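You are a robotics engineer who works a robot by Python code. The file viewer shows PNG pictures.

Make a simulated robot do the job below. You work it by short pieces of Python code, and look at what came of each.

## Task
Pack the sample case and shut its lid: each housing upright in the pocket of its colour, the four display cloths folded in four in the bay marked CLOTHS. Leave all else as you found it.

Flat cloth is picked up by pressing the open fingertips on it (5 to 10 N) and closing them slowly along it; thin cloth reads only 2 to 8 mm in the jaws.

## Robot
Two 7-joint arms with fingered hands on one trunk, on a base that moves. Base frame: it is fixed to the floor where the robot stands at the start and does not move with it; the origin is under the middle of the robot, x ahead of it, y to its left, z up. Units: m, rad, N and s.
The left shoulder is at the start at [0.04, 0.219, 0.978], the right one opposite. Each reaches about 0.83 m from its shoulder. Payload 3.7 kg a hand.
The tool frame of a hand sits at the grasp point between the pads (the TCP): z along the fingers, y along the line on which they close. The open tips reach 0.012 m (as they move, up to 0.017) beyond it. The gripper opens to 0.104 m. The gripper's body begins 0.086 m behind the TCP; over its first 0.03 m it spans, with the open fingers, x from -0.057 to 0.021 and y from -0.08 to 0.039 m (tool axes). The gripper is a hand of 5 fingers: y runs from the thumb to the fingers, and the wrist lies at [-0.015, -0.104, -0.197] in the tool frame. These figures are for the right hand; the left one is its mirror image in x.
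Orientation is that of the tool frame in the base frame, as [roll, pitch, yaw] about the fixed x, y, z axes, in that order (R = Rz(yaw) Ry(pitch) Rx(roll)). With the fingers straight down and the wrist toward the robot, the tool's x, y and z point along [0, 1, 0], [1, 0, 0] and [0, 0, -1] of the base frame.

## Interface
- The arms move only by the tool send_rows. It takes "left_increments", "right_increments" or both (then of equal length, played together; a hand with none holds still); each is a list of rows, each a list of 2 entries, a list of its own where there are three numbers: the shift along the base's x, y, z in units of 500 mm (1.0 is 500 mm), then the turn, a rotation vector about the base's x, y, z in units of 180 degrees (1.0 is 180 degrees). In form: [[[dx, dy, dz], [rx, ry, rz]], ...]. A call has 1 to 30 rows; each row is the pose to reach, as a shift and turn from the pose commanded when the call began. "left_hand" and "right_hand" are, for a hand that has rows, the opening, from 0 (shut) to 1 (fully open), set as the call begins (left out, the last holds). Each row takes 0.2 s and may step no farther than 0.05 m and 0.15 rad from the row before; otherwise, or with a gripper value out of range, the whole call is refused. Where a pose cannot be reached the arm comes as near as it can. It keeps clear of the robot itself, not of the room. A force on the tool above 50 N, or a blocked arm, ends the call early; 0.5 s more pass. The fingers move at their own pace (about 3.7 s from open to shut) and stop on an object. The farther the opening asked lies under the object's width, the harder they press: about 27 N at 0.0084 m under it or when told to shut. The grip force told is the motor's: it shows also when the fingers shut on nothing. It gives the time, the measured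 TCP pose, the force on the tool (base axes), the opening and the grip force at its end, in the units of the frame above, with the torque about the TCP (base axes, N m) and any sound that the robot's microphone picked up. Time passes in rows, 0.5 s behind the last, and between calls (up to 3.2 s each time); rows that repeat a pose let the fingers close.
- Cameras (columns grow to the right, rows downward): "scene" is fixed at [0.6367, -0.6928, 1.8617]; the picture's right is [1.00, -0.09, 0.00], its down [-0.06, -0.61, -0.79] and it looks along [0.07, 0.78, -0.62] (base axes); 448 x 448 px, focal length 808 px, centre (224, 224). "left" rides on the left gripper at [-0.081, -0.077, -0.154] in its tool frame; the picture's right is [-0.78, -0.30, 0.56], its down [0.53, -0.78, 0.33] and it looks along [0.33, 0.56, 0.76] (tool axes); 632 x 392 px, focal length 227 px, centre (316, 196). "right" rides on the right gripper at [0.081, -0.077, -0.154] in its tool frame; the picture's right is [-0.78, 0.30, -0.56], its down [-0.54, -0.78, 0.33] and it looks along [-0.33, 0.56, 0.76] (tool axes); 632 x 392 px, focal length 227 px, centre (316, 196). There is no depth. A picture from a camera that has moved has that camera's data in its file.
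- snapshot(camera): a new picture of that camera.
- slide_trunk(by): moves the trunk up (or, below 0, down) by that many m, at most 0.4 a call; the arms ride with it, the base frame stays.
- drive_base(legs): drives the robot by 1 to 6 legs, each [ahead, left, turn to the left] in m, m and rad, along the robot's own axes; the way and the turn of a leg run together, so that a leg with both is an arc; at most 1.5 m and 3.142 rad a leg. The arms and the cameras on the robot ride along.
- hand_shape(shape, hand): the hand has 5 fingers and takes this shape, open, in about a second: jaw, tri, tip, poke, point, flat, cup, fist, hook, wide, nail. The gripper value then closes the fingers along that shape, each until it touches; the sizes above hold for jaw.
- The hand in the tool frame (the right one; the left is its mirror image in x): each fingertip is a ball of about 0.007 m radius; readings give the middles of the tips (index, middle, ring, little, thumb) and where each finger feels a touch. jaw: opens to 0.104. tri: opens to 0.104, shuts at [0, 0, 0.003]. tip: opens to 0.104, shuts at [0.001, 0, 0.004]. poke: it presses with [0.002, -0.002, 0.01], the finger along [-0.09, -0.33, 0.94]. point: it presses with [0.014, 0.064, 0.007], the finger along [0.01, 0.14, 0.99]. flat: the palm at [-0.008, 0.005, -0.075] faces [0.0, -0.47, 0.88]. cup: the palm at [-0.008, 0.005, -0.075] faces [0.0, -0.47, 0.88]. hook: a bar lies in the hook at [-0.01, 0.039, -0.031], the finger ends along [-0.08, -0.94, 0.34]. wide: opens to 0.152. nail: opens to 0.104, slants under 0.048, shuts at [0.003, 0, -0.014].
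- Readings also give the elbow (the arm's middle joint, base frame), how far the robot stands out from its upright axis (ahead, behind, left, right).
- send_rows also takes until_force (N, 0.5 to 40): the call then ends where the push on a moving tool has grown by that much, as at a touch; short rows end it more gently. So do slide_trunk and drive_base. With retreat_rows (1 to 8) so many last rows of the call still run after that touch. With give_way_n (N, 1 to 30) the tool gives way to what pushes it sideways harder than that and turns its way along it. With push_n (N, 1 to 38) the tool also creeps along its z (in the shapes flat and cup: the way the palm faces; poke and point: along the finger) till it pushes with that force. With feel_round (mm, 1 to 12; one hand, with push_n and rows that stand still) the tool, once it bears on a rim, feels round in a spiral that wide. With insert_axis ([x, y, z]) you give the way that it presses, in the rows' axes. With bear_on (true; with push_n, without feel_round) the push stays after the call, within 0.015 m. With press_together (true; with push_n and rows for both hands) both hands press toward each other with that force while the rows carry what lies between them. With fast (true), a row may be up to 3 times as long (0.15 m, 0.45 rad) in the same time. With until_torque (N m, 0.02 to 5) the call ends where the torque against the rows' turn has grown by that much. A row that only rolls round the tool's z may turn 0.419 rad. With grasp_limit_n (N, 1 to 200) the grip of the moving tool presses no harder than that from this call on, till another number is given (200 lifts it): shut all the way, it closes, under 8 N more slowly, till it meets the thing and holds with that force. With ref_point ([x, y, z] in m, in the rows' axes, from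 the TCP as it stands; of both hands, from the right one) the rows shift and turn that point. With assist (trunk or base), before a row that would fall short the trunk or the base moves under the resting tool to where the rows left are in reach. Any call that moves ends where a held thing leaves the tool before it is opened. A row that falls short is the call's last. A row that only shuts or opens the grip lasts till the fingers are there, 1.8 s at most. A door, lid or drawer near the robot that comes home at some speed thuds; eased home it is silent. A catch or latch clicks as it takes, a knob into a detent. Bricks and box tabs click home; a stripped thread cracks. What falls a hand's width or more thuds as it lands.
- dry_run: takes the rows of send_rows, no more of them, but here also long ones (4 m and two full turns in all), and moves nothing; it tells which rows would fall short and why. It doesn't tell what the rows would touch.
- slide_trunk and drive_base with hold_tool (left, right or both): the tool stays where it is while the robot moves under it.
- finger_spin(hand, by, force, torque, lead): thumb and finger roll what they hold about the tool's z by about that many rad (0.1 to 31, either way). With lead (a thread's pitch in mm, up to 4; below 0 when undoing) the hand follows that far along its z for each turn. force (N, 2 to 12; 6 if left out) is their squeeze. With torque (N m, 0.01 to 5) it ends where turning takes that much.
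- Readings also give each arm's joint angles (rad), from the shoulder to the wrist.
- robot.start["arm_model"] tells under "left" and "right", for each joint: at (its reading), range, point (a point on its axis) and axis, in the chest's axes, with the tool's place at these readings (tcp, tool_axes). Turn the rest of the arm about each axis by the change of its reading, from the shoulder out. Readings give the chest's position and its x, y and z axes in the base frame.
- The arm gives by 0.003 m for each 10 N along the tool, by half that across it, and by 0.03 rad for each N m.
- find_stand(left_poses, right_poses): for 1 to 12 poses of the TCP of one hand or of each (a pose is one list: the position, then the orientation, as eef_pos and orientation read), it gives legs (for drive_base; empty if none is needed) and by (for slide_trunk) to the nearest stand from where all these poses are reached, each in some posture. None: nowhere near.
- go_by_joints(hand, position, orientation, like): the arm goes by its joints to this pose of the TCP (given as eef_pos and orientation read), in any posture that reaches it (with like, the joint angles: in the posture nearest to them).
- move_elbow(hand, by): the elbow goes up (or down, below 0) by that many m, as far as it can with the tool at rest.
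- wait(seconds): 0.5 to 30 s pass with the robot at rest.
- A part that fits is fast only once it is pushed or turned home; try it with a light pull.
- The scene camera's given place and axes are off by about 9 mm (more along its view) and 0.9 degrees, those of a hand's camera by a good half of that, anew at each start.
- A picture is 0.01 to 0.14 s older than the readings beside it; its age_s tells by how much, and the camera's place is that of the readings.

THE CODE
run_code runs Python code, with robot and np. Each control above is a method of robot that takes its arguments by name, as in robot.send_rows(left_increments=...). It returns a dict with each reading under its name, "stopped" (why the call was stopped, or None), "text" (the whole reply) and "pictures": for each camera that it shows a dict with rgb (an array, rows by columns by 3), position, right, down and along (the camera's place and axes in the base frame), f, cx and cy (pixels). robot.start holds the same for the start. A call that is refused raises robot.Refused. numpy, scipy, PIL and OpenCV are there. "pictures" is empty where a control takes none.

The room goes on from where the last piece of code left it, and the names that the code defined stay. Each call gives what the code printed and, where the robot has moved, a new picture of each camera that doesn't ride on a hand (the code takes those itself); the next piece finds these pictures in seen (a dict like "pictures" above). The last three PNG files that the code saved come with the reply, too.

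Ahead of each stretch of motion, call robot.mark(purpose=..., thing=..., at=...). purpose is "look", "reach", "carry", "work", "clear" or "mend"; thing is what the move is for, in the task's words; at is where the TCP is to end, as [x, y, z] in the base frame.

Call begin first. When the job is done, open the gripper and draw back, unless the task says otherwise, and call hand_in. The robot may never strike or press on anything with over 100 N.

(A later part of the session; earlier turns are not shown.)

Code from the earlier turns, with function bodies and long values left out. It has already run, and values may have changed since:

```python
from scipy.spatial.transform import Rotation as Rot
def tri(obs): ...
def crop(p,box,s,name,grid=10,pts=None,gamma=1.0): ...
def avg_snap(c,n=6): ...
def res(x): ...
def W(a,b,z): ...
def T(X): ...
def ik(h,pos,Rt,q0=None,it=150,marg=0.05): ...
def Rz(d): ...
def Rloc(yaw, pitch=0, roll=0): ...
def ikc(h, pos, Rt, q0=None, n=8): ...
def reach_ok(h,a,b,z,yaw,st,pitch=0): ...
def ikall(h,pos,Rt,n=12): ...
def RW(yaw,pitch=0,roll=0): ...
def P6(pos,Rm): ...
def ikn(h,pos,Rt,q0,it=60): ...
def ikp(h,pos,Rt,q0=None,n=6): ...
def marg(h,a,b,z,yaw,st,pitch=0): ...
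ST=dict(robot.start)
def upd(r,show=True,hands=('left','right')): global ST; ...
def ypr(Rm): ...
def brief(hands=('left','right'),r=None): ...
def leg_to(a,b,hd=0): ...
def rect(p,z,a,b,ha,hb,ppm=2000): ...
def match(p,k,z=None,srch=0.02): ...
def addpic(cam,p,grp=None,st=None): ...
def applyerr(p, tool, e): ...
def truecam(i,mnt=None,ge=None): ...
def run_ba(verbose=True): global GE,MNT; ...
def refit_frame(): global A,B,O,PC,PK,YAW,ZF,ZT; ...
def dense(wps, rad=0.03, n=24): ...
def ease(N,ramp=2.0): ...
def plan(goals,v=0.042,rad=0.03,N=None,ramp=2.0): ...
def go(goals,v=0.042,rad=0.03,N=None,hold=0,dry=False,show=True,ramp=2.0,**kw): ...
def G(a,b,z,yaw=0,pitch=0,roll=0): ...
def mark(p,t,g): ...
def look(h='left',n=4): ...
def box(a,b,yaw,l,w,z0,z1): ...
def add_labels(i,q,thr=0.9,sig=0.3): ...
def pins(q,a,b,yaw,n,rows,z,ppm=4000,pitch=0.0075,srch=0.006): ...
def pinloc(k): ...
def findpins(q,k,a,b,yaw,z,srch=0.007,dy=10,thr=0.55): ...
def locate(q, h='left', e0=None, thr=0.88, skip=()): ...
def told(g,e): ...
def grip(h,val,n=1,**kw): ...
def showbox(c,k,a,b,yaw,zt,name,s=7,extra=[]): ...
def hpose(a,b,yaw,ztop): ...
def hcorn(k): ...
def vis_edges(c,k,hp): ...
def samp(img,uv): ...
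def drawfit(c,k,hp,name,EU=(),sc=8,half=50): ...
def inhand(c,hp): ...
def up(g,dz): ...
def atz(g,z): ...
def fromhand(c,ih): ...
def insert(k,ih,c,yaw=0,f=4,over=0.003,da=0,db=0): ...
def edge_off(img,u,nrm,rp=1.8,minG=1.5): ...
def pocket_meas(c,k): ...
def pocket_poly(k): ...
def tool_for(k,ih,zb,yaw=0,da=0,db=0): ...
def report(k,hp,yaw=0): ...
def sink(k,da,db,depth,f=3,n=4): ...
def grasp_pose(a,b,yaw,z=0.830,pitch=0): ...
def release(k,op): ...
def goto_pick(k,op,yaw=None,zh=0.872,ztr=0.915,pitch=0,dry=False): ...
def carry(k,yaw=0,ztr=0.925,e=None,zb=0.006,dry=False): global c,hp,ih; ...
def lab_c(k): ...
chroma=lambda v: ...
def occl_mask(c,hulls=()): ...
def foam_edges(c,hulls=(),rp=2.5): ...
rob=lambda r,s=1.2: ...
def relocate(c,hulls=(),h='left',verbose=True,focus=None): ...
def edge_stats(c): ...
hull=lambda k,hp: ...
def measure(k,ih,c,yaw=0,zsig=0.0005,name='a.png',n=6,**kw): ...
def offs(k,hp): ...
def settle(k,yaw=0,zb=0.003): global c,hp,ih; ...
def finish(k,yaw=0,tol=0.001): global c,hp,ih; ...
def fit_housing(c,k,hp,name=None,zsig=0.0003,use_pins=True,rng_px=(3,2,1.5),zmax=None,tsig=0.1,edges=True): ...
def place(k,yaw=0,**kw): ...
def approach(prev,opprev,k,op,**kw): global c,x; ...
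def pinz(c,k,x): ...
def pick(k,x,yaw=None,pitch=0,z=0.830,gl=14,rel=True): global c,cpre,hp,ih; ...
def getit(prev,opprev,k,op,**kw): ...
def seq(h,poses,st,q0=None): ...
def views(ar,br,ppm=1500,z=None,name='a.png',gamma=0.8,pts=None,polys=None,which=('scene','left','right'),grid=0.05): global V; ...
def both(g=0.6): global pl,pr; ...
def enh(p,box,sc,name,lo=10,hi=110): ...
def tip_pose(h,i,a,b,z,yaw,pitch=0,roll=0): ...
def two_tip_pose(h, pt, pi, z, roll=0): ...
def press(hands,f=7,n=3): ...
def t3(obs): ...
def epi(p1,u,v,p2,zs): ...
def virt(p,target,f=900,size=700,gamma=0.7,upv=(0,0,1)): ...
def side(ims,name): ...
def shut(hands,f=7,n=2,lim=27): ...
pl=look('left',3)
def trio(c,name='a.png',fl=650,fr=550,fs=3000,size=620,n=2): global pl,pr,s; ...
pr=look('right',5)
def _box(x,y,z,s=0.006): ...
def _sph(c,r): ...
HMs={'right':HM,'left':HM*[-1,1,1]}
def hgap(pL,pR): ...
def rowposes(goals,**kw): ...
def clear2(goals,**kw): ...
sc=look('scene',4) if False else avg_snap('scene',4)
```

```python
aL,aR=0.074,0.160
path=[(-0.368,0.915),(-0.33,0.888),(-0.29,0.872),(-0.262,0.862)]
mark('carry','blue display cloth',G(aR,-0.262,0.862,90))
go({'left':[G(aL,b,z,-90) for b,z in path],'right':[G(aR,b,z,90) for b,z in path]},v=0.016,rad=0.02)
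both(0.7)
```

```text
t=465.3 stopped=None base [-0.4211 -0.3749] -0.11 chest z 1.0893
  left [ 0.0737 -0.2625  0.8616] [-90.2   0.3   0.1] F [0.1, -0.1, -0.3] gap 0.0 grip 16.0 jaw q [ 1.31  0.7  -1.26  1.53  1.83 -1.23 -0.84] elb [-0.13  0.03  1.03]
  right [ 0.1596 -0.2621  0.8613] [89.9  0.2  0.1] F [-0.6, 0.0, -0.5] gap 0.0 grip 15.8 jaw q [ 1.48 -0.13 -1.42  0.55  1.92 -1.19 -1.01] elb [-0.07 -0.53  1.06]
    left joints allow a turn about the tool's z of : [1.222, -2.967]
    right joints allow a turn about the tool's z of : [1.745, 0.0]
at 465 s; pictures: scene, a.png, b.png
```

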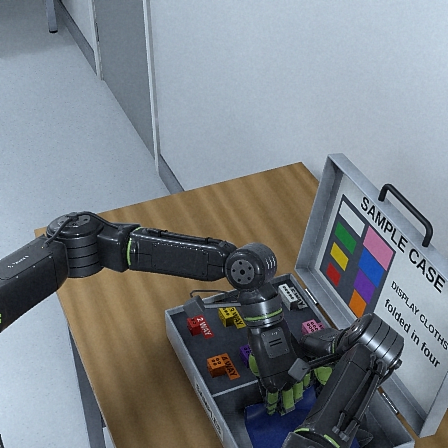

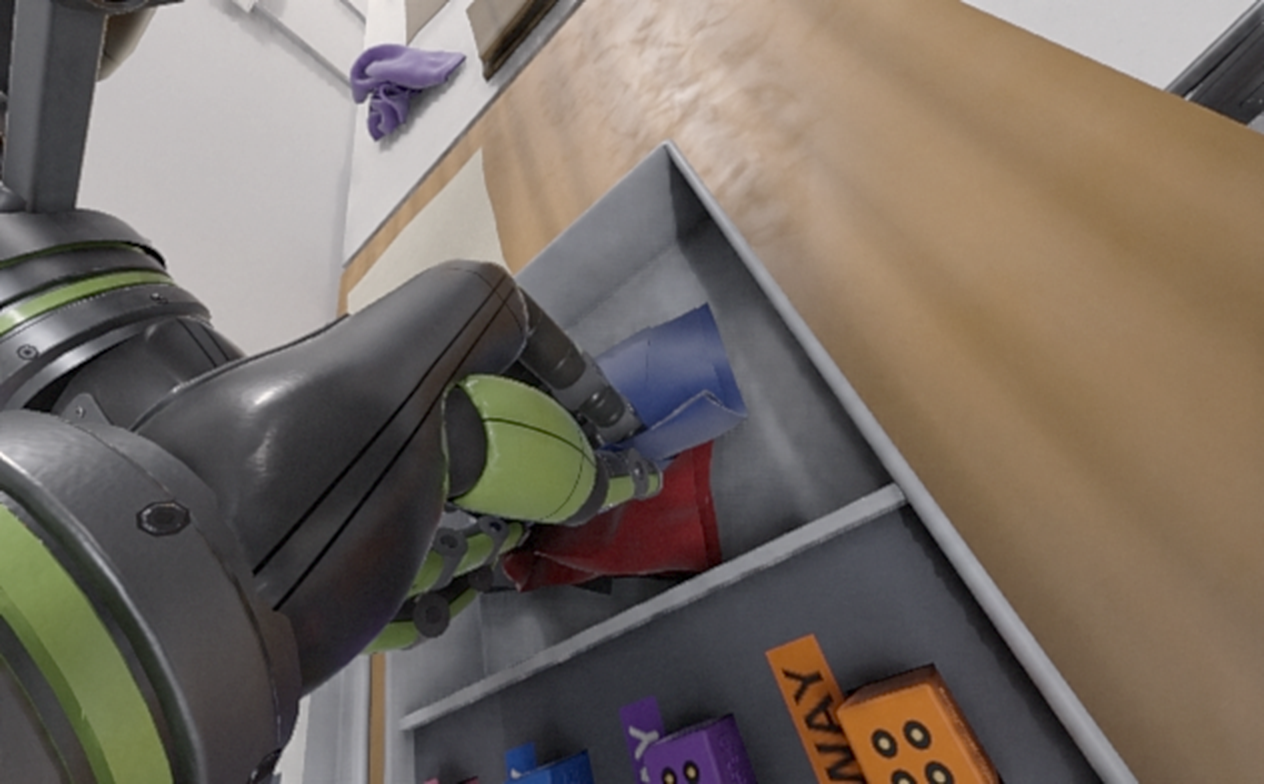

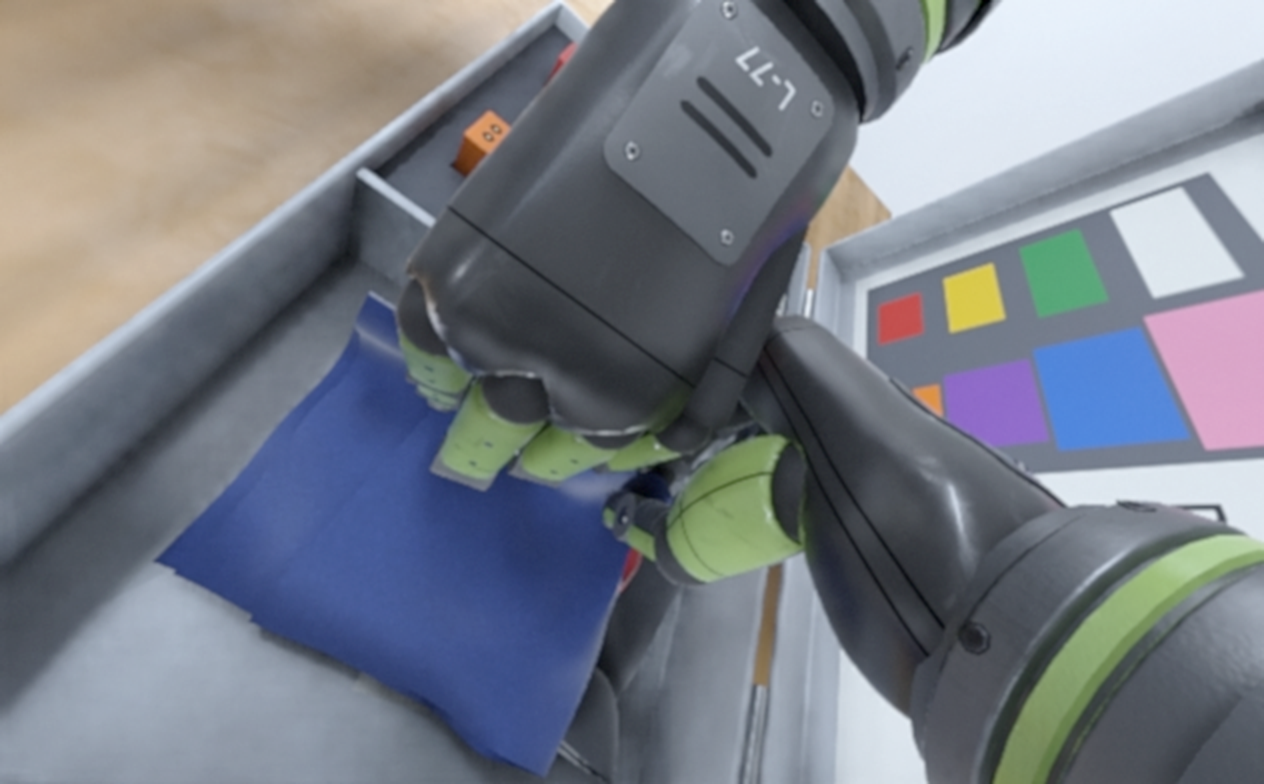

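```python
path=[(-0.256,0.855),(-0.246,0.858),(-0.240,0.872),(-0.240,0.90)]
mark('clear','blue display cloth',G(aR,-0.24,0.90,90))
go({'left':[G(aL,b,z,-90) for b,z in path],'right':[G(aR,b,z,90) for b,z in path]},N=11,rad=0.006,left_hand=0.27,right_hand=0.27,ramp=3)
both(0.7)
```

```text
t=468.8 stopped=None base [-0.4211 -0.3749] -0.11 chest z 1.0893
  left [ 0.0739 -0.2397  0.9004] [-89.8  -0.4  -0.2] F [-0.1, 0.2, -0.3] gap 0.0286 grip 0.1 jaw q [ 1.36  0.74 -1.22  1.54  1.87 -1.33 -0.82] elb [-0.14  0.04  1.04]
  right [ 0.1594 -0.2397  0.9008] [90.  -0.  -0.3] F [-0.1, 0.0, -0.6] gap 0.0286 grip 0.1 jaw q [ 1.55 -0.23 -1.37  0.41  1.91 -1.25 -1.01] elb [-0.08 -0.5   1.09]
    left joints allow a turn about the tool's z of : [1.222, -2.967]
    right joints allow a turn about the tool's z of : [1.745, 0.0]
at 469 s; pictures: scene, a.png, b.png
```

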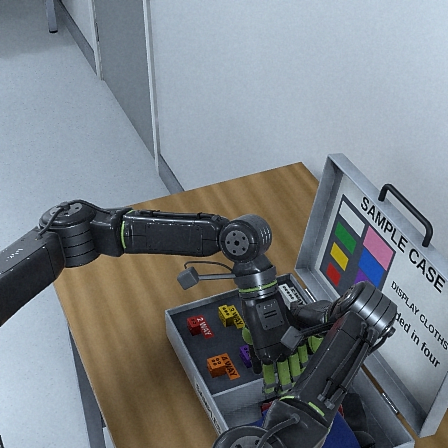

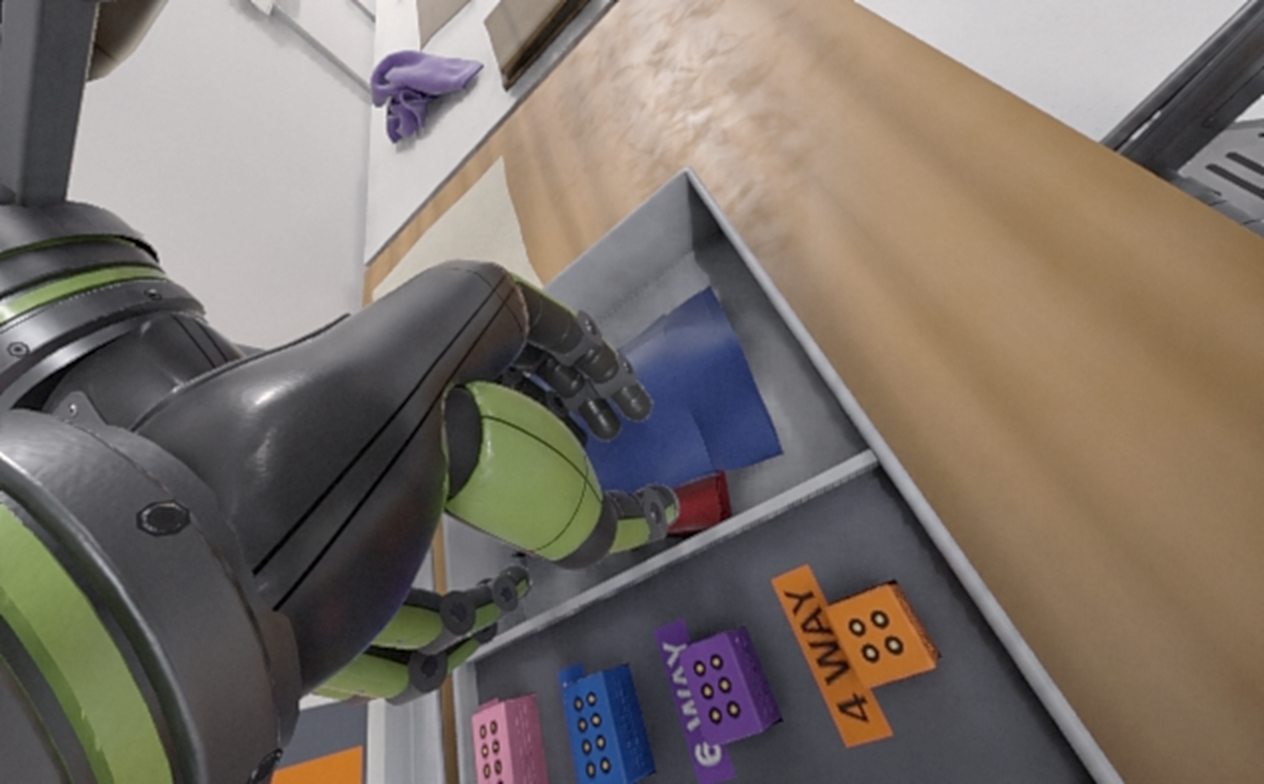

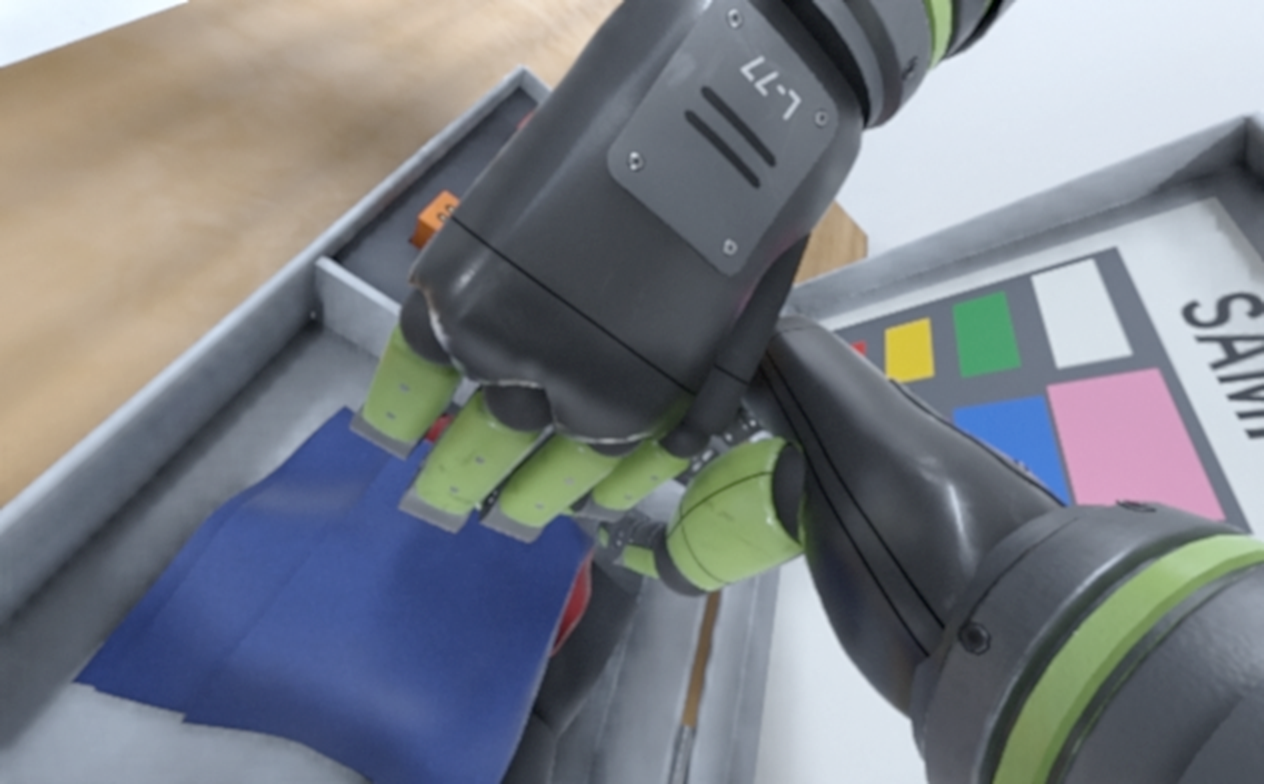

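```python
st=(-0.41,-0.603,1.09)
print(seq('left',[(0.313,-0.502,0.8145,-8),(0.313,-0.502,0.945,-8),(0.2,-0.502,0.89,-8,15),(0.07,-0.502,0.833,-8,30),(0.045,-0.502,0.833,-8,30)],st))
print(seq('right',[(0.313,-0.706,0.8145,8),(0.313,-0.706,0.945,8),(0.2,-0.706,0.89,8,15),(0.07,-0.706,0.833,8,30),(0.045,-0.706,0.833,8,30)],st))
for st in [(-0.40,-0.603,1.09),(-0.39,-0.603,1.09)]:
    print(st,seq('left',[(0.313,-0.502,0.8145,-8),(0.313,-0.502,0.945,-8)],st))
    print('leg clearance',np.hypot(st[0]+0.12,st[1]+0.75),np.hypot(st[0]+0.18,st[1]+0.85))
```

```text
0.54(2) 0.56(2) 0.81(4) 0.27(4) 0.19(4)
 0.54(2) 0.56(2) 0.81(4) 0.27(4) 0.19(4)
(-0.4, -0.603, 1.09)  0.60(2) 0.61(2)
leg clearance 0.3162419959461425 0.33077031305726334
(-0.39, -0.603, 1.09)  0.64(2) 0.65(2)
leg clearance 0.3074231611313631 0.3242051819450146
at 469 s; pictures: none, as the robot has not moved
```

```python
mark('reach','beige display cloth',G(0.165,-0.468,0.90,90))
upd(robot.drive_base(legs=[leg_to(-0.415,-0.603)]))
both(0.7)
def boxdist(P,c,axes,half):
    q=np.abs((P-c)@np.array(axes).T)-half
    return np.linalg.norm(np.maximum(q,0),axis=1).min()
def Tn(P): return np.array([T(p) for p in P])
_o=W(0,0,0);_M=np.stack([W(1,0,0)-_o,W(0,1,0)-_o,W(0,0,1)-_o])
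Tn=lambda P:(P-_o)@_M.T
def envgap(h,p,ang=103):
    P=Tn(p[0]+HMs[h]@p[1].T);t=np.radians(ang)
    u=np.array([-np.cos(t),0,np.sin(t)]);n=np.array([np.sin(t),0,np.cos(t)])
    lid=boxdist(P,np.array([0.25,-0.2045,0.862])+u*0.125+n*0.015,[u,[0,1,0],n],[0.125,0.2045,0.015])
    case=boxdist(P,np.array([0.1225,-0.2045,0.83]),np.eye(3),[0.1235,0.2045,0.03])
    return round(lid*1000),round(case*1000)
gl=G(0.313,-0.502,0.8145,-8);gr=G(0.313,-0.706,0.8145,8)
goals={'left':[G(0.085,-0.49,0.905,-80),G(0.17,-0.505,0.90,-40),G(0.313,-0.502,0.865,-8)],'right':[G(0.20,-0.60,0.905,75),G(0.26,-0.70,0.90,40),G(0.313,-0.706,0.865,8)]}
clear2(goals)
o=rowposes(goals)
for h in o: print(h,[envgap(h,p) for p in o[h]])
print(envgap('left',gl),envgap('left',up(gl,0.13)))
go(goals,dry=True);
```

```text
t=470.9 stopped=None base [-0.4136 -0.6083] -0.11 chest z 1.0894
  left [ 0.0795 -0.4733  0.9004] [-89.8  -0.4  -0.2] F [-0.7, 0.1, -0.2] gap 0.0286 grip 0.0 jaw q [ 1.36  0.74 -1.22  1.53  1.87 -1.33 -0.82] elb [-0.13 -0.19  1.04]
  right [ 0.1656 -0.4737  0.901 ] [89.9 -0.2  0. ] F [0.2, -0.3, -0.2] gap 0.0286 grip 0.0 jaw q [ 1.55 -0.25 -1.37  0.38  1.91 -1.26 -1.03] elb [-0.07 -0.73  1.09]
[4, 6, 5, 7, 25, 44, 69, 86, 101, 101, 72, 43, 20, 4, 2]
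left [(135, 31), (138, 35), (137, 39), (128, 40), (116, 41), (105, 43), (95, 46), (85, 50), (75, 54), (61, 54), (46, 56), (35, 60), (29, 64), (27, 68), (28, 70)]
right [(34, 30), (43, 44), (80, 76), (118, 112), (140, 139), (158, 160), (179, 182), (202, 207), (225, 233), (238, 249), (247, 261), (238, 274), (219, 262), (207, 252), (204, 249)]
(26, 35) (30, 102)
15 rows: every row is in reach
left fingertips at the last pose, as now bent (base frame): [[1.1, -0.053, 0.861], [1.097, -0.036, 0.861], [1.096, -0.02, 0.865], [1.094, -0.004, 0.877], [1.057, -0.054, 0.862]]
right fingertips at the last pose, as now bent (base frame): [[1.156, -0.23, 0.861], [1.163, -0.246, 0.861], [1.171, -0.261, 0.864], [1.179, -0.274, 0.877], [1.119, -0.254, 0.862]]
at 471 s; pictures: scene, a.png, b.png
```

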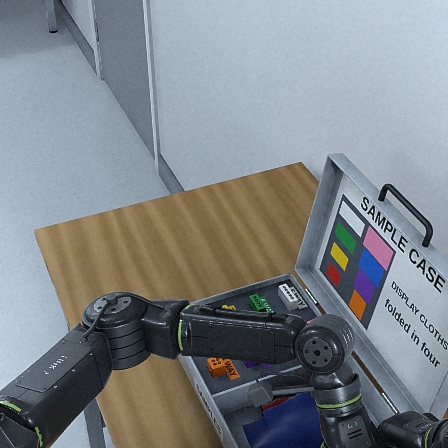

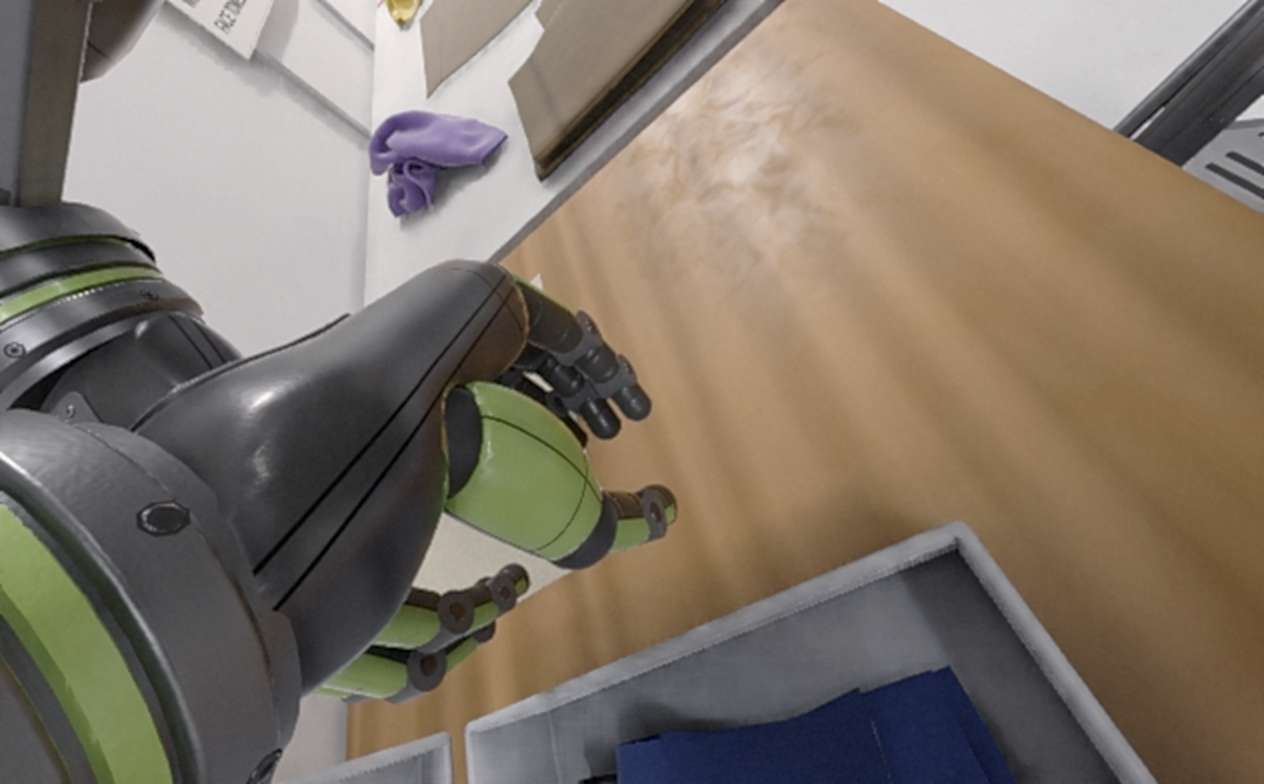

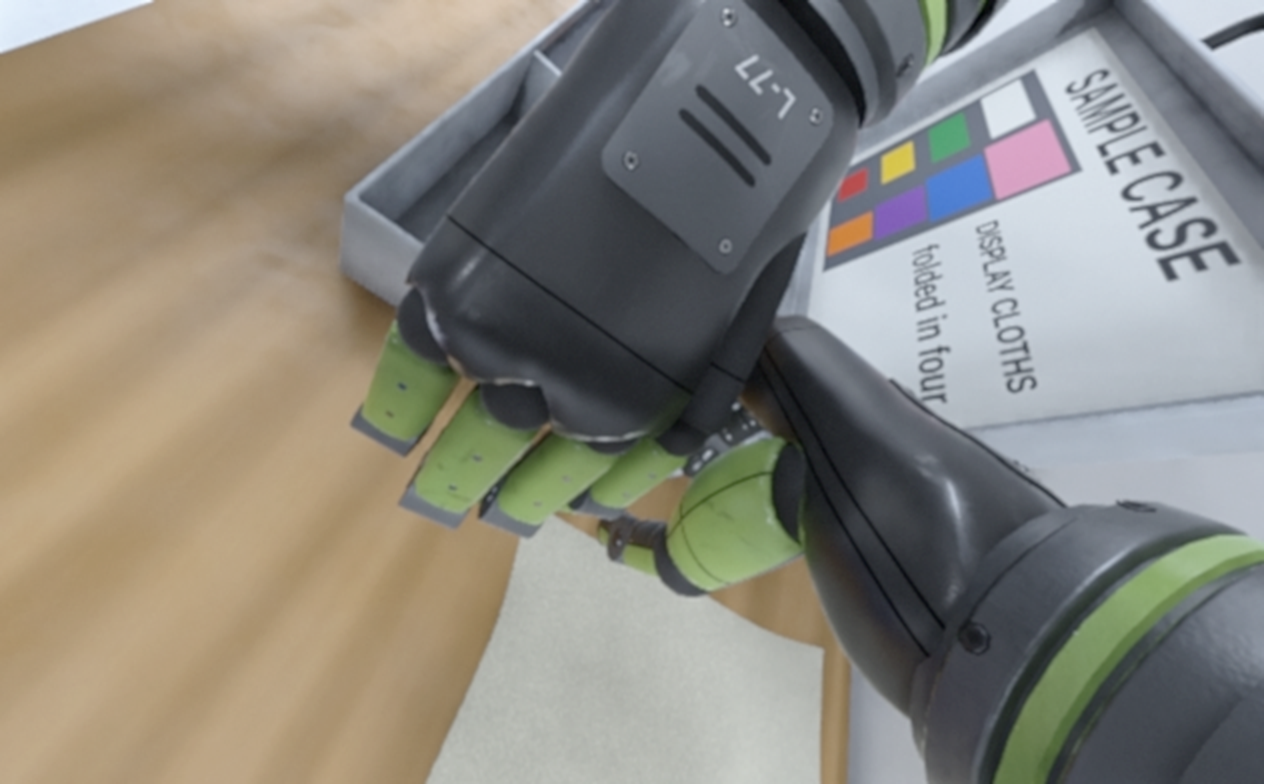

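```python
goals={'left':[G(0.072,-0.478,0.905,-88),G(0.085,-0.495,0.905,-75),G(0.17,-0.508,0.90,-40),G(0.313,-0.502,0.86,-8)],
       'right':[G(0.19,-0.52,0.905,88),G(0.21,-0.61,0.905,72),G(0.26,-0.705,0.90,40),G(0.313,-0.707,0.86,8)]}
clear2(goals)
mark('reach','beige display cloth',gl)
go(goals,left_hand=0.46,right_hand=0.46)
both(0.7)
views((0.1,0.5),(-0.82,-0.40),1500,name='c.png',which=('left','right'))
```

```text
[12, 21, 22, 22, 36, 49, 73, 89, 103, 103, 74, 45, 21, 4, 3]
t=475.1 stopped=None base [-0.4136 -0.6083] -0.11 chest z 1.0894
  left [ 0.3136 -0.5019  0.8595] [-8.1  0.   0.2] F [-0.6, 0.0, -0.4] gap 0.0466 grip 0.2 jaw q [ 1.46  0.17 -1.38  0.66  1.12 -0.98  0.41] elb [-0.06 -0.36  1.06]
  right [ 0.3131 -0.7064  0.8604] [8.  0.2 0. ] F [0.0, -0.3, -0.2] gap 0.0473 grip 0.1 jaw q [ 1.56  0.15 -1.68  0.65  1.38 -0.88  0.46] elb [-0.06 -0.86  1.08]
    left joints allow a turn about the tool's z of : [0.349, -0.698]
    right joints allow a turn about the tool's z of : [0.524, -0.349]
at 475 s; pictures: scene, a.png, b.png, c.png
```

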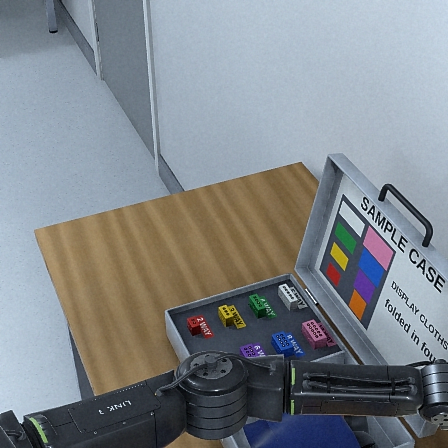

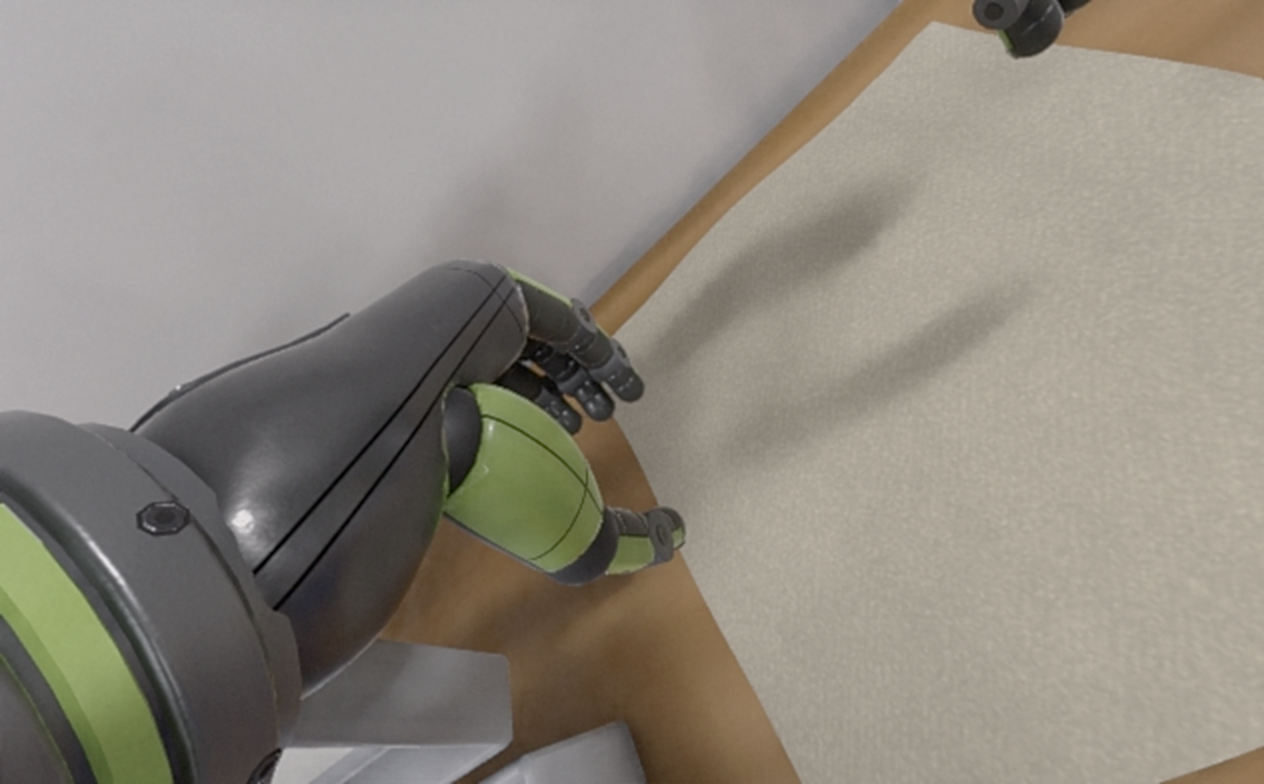

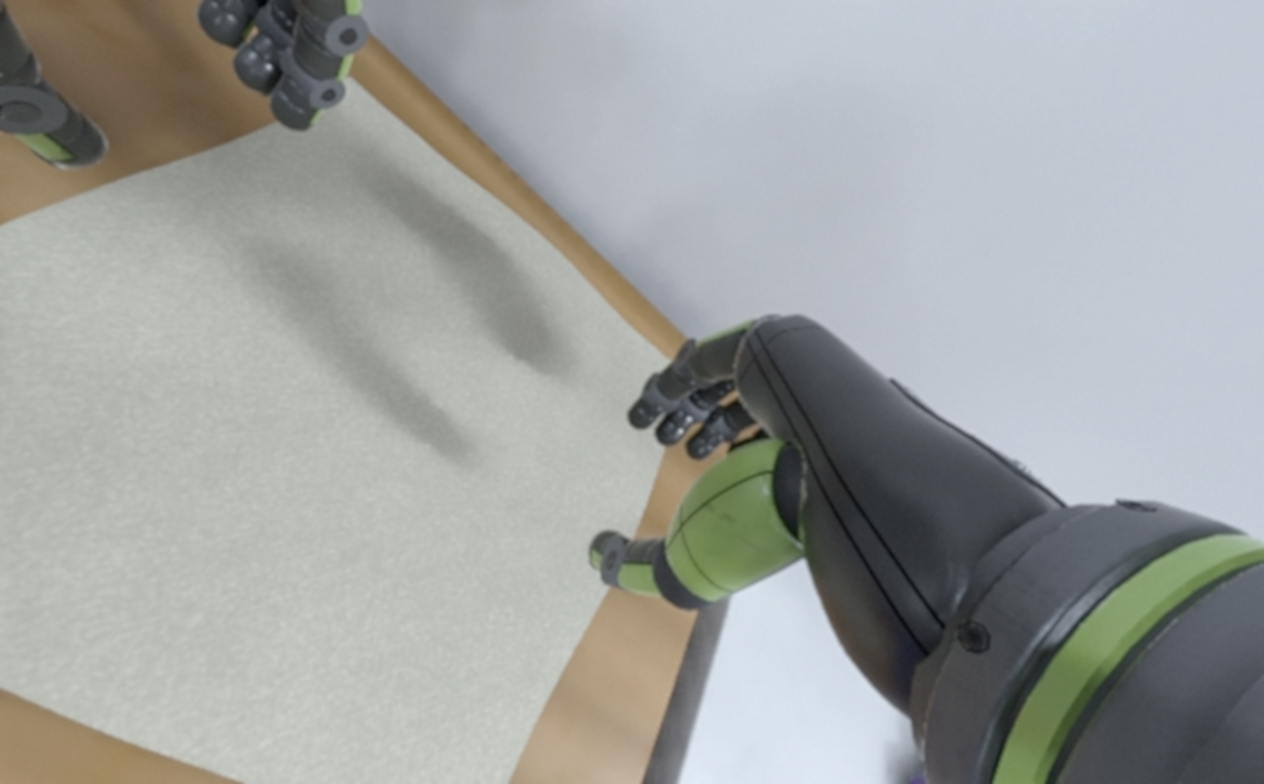

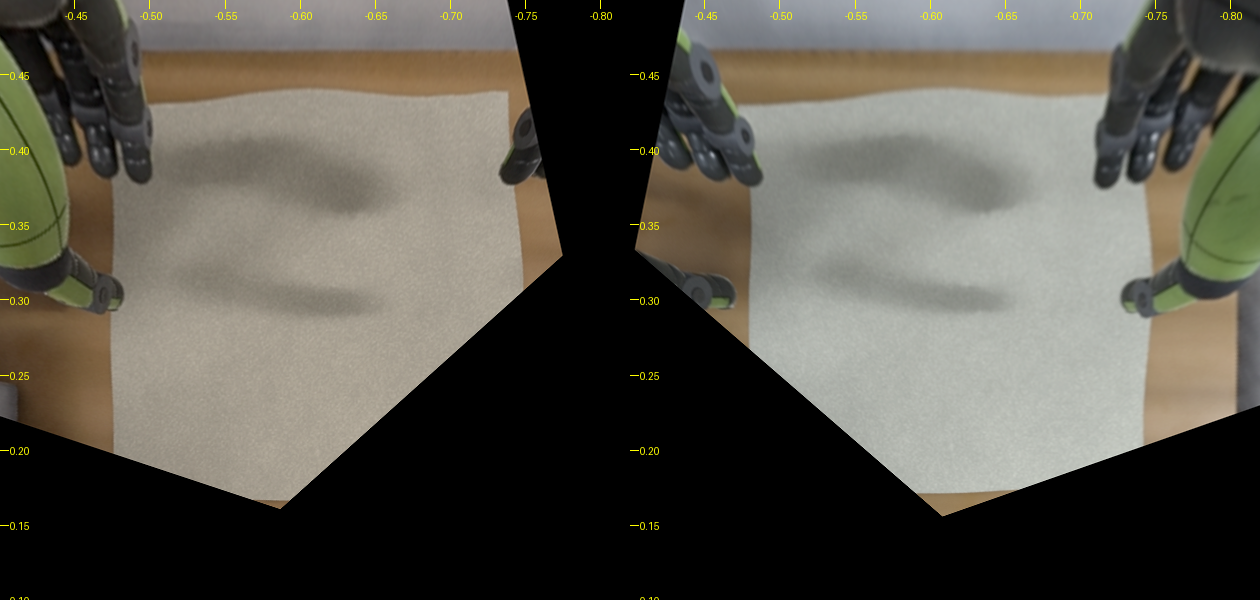

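```python
gl=G(0.313,-0.508,0.8145,-8);gr=G(0.319,-0.716,0.8145,8)
mark('reach','beige display cloth',gl)
go({'left':[gl],'right':[gr]},v=0.016)
mark('work','beige display cloth',gl)
press(['left','right'],6,3)
shut(['left','right'],6,lim=16)
both(0.7)
```

```text
t=476.6 stopped=None base [-0.4136 -0.6083] -0.11 chest z 1.0894
  left [ 0.3121 -0.5077  0.8143] [-7.9  0.   0.2] F [-0.1, 0.3, -0.3] gap 0.0466 grip 0.1 jaw q [ 1.39  0.13 -1.38  0.61  1.08 -0.91  0.42] elb [-0.06 -0.37  1.04]
  right [ 0.3191 -0.7161  0.8134] [ 7.9 -0.1  0. ] F [-0.1, -0.3, -0.1] gap 0.0473 grip 0.1 jaw q [ 1.46  0.1  -1.65  0.5   1.38 -0.81  0.36] elb [-0.06 -0.84  1.05]
    left joints allow a turn about the tool's z of : [0.349, -0.524]
    right joints allow a turn about the tool's z of : [0.524, -0.175]
t=477.7 stopped=None base [-0.4136 -0.6083] -0.11 chest z 1.0893
  left [ 0.3123 -0.5075  0.8121] [-7.9  0.1  0.1] F [-0.2, 0.7, 6.4] gap 0.0471 grip 0.1 jaw q [ 1.38  0.13 -1.37  0.58  1.08 -0.9   0.4 ] elb [-0.06 -0.37  1.03]
  right [ 0.3194 -0.7155  0.8109] [8.  0.1 0. ] F [0.5, -0.7, 4.4] gap 0.0475 grip 0.1 jaw q [ 1.45  0.08 -1.64  0.46  1.39 -0.8   0.33] elb [-0.06 -0.83  1.05]
    left_mean force : [-0.05, 0.47, 3.28]
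    left_touch : [None, None, None, None, [-0.0032, -0.0351, 0.0125]]
    right_mean force : [0.11, -0.41, 2.32]
    left joints allow a turn about the tool's z of : [0.175, -0.524]
    right joints allow a turn about the tool's z of : [0.349, -0.175]
t=480.8 stopped=None base [-0.4136 -0.6083] -0.11 chest z 1.0892
  left [ 0.3124 -0.5084  0.8129] [-8.1  0.1 -0.1] F [-0.2, -0.1, 5.1] gap 0.0 grip 16.0 jaw q [ 1.38  0.12 -1.37  0.57  1.09 -0.9   0.39] elb [-0.06 -0.37  1.03]
  right [ 0.3187 -0.7151  0.8116] [8.  0.1 0.1] F [-1.1, 0.0, 6.3] gap 0.0 grip 15.5 jaw q [ 1.45  0.09 -1.64  0.47  1.39 -0.8   0.34] elb [-0.06 -0.84  1.05]
    left_mean force : [-0.18, -1.56, 5.45]
    right_mean force : [-1.06, 0.62, 6.29]
    left joints allow a turn about the tool's z of : [0.349, -0.524]
    right joints allow a turn about the tool's z of : [0.349, -0.175]
left tips [-0.0098, 0.0031, 0.004] [0.0116, -0.0012, 0.0036] thumb [-0.0007, -0.0082, 0.0031]
right tips [0.0062, 0.003, 0.0036] [-0.0112, 0.0039, 0.0038] thumb [0.0004, -0.01, 0.004]
at 481 s; pictures: scene, a.png, b.png
```

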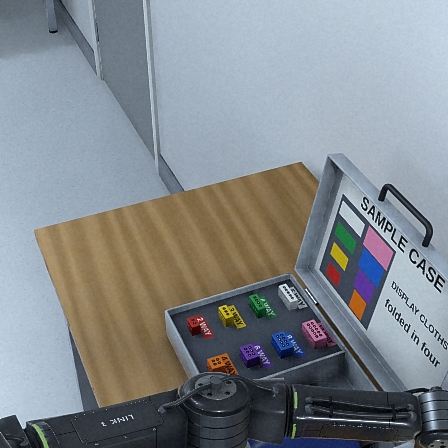

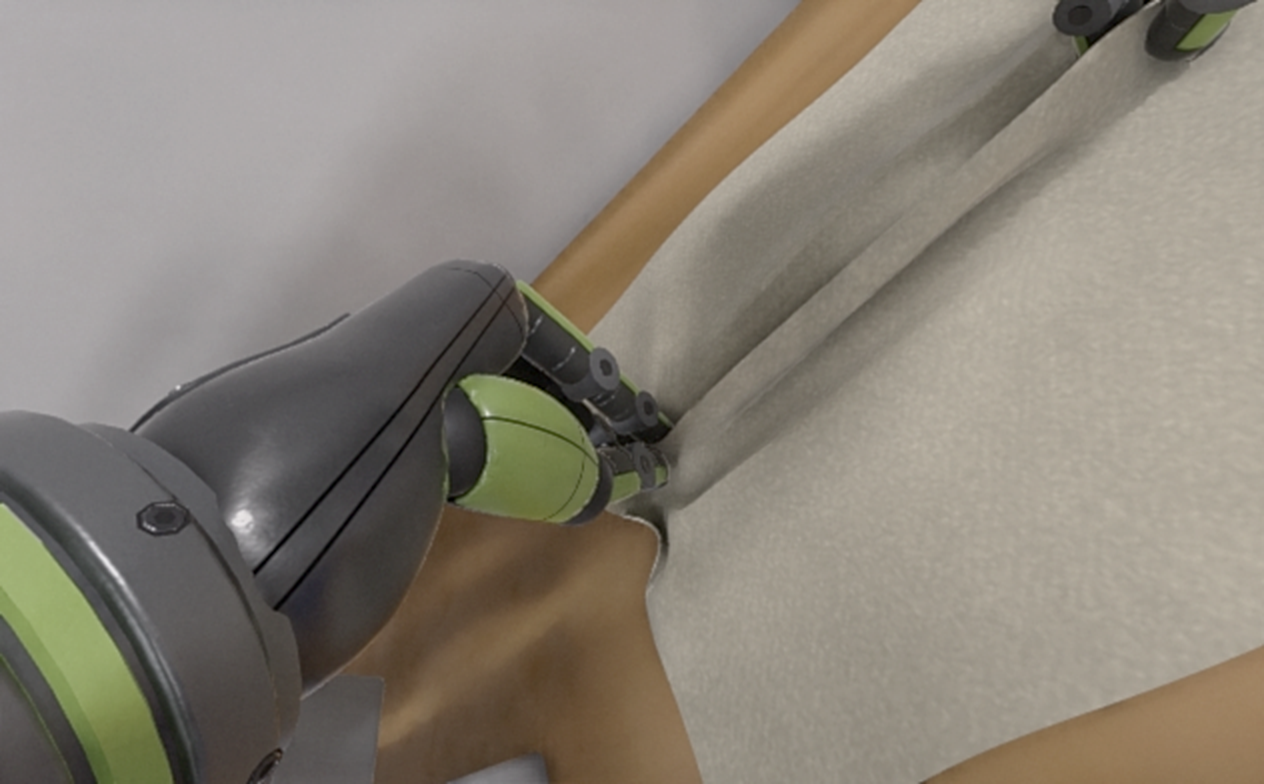

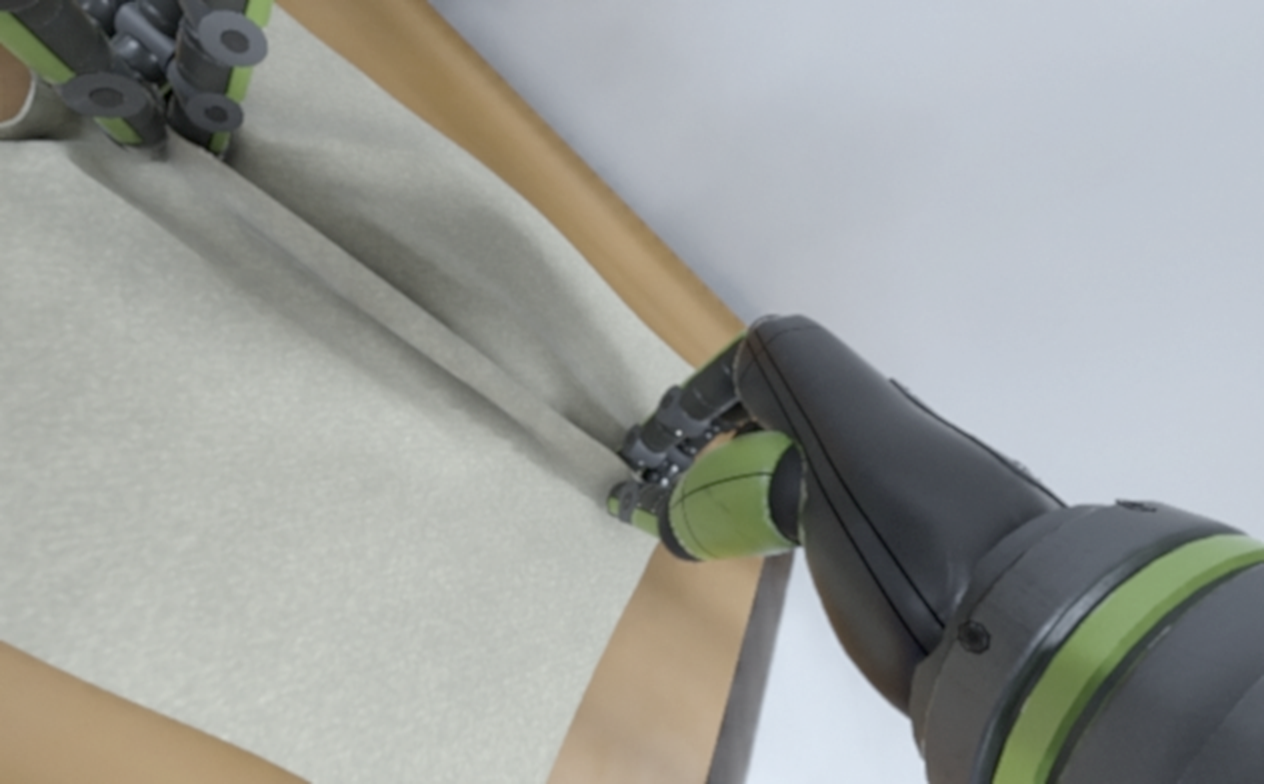

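```python
gl=G(0.313,-0.510,0.958,-8);gr=G(0.317,-0.7145,0.958,8)
mark('work','beige display cloth',gl)
go({'left':[gl],'right':[gr]},v=0.018)
both(0.7)
for h in('left','right'):print(ST[h+'_fingertips'])
```

```text
t=483.6 stopped=None base [-0.4136 -0.6083] -0.11 chest z 1.0894
  left [ 0.313  -0.5091  0.9543] [-8.1 -0.1  0.1] F [0.2, 0.0, -0.5] gap 0.0 grip 16.0 jaw q [ 1.59  0.13 -1.27  0.61  1.12 -1.15  0.35] elb [-0.06 -0.37  1.1 ]
  right [ 0.3172 -0.715   0.9541] [ 7.9 -0.4 -0.3] F [-0.1, 0.1, -0.4] gap 0.0 grip 16.0 jaw q [ 1.67  0.12 -1.54  0.54  1.39 -1.07  0.32] elb [-0.06 -0.84  1.12]
    left joints allow a turn about the tool's z of : [0.349, -0.524]
    right joints allow a turn about the tool's z of : [0.524, -0.349]
[[-0.0098, 0.0031, 0.004], [0.0116, -0.0012, 0.0036], [0.0267, -0.0001, 0.0011], [0.042, 0.0013, -0.0121], [-0.0017, -0.0075, 0.0045]]
[[0.0062, 0.003, 0.0036], [-0.0112, 0.0039, 0.0038], [-0.0277, -0.0009, -0.0005], [-0.0423, 0.0023, -0.0124], [0.0001, -0.0087, 0.0043]]
at 485 s; pictures: scene, a.png, b.png
```

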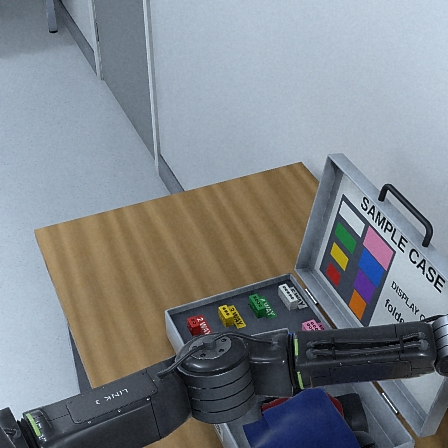

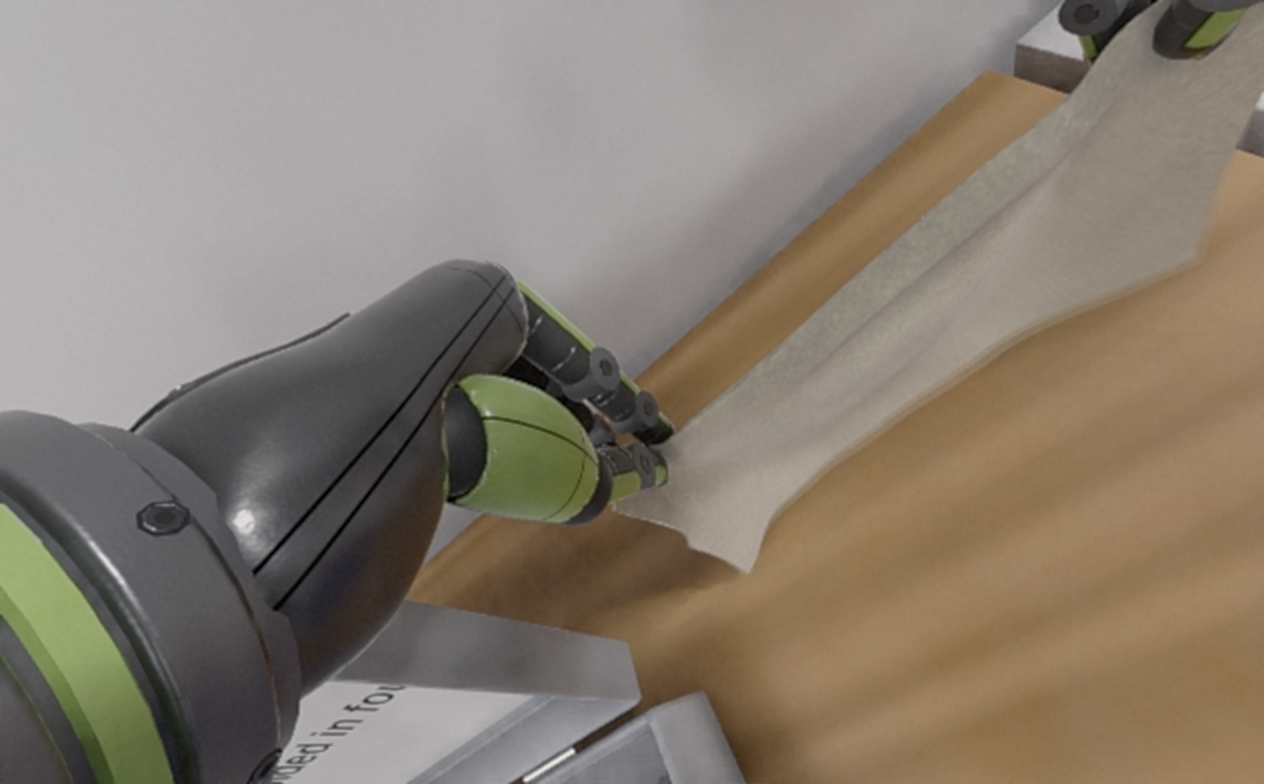

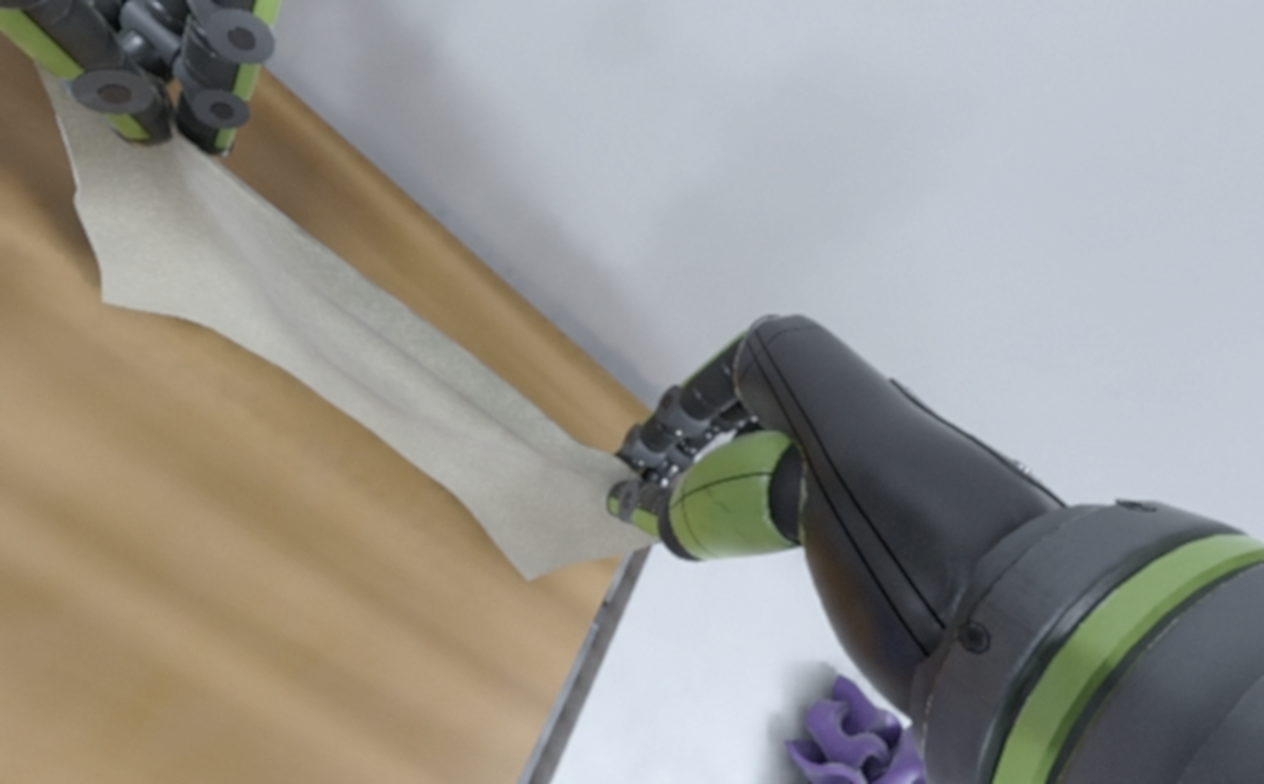

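```python
for l,r in(((750,572),(102,302)),((1198,260),(529,579))):
    X,e=tri([(pl,l[0]/2,l[1]/2),(pr,r[0]/2,r[1]/2)]);print(T(X).round(3),e)
# yaw and pitch about the table's b axis, so that hand spacing and camera spacing stay the same
def GP(a,b,z,yaw,tilt):
    Rb=Rot.from_rotvec(-np.radians(tilt)*(W(0,1,0)-W(0,0,0))).as_matrix()
    return (W(a,b,z),Rb@RW(yaw))
path=[(0.22,0.90,12),(0.12,0.848,25),(0.06,0.833,28)]
goals={'left':[GP(a,-0.512,z,-8,t) for a,z,t in path],'right':[GP(a+0.003,-0.717,z,8,t) for a,z,t in path]}
print(ypr(goals['left'][-1][1]))
clear2(goals,v=0.022)
o=rowposes(goals,v=0.022)
print([envgap('left',p) for p in o['left']])
go(goals,v=0.022,dry=True);
```

```text
[ 0.285 -0.478  0.805] [array([-0.5, -0.7]), array([-0.9,  0.7])]
[ 0.287 -0.742  0.819] [array([-1.8, -1. ]), array([-0.7,  1.1])]
[-9.04403324 27.703925    4.23215388]
[3, 3, 3, 4, 4, 4, 4, 4, 4, 4, 4, 4, 4, 4, 4]
[(38, 111), (41, 104), (44, 96), (47, 85), (51, 73), (55, 64), (58, 60), (60, 57), (64, 55), (71, 51), (82, 43), (96, 38), (114, 38), (128, 41), (132, 42)]
15 rows: every row is in reach
left fingertips at the last pose, as now bent (base frame): [[0.846, -0.145, 0.83], [0.839, -0.124, 0.83], [0.836, -0.109, 0.834], [0.828, -0.096, 0.847], [0.836, -0.138, 0.826]]
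right fingertips at the last pose, as now bent (base frame): [[0.906, -0.324, 0.83], [0.914, -0.339, 0.832], [0.914, -0.356, 0.834], [0.918, -0.37, 0.847], [0.899, -0.334, 0.825]]
at 485 s; pictures: scene
```

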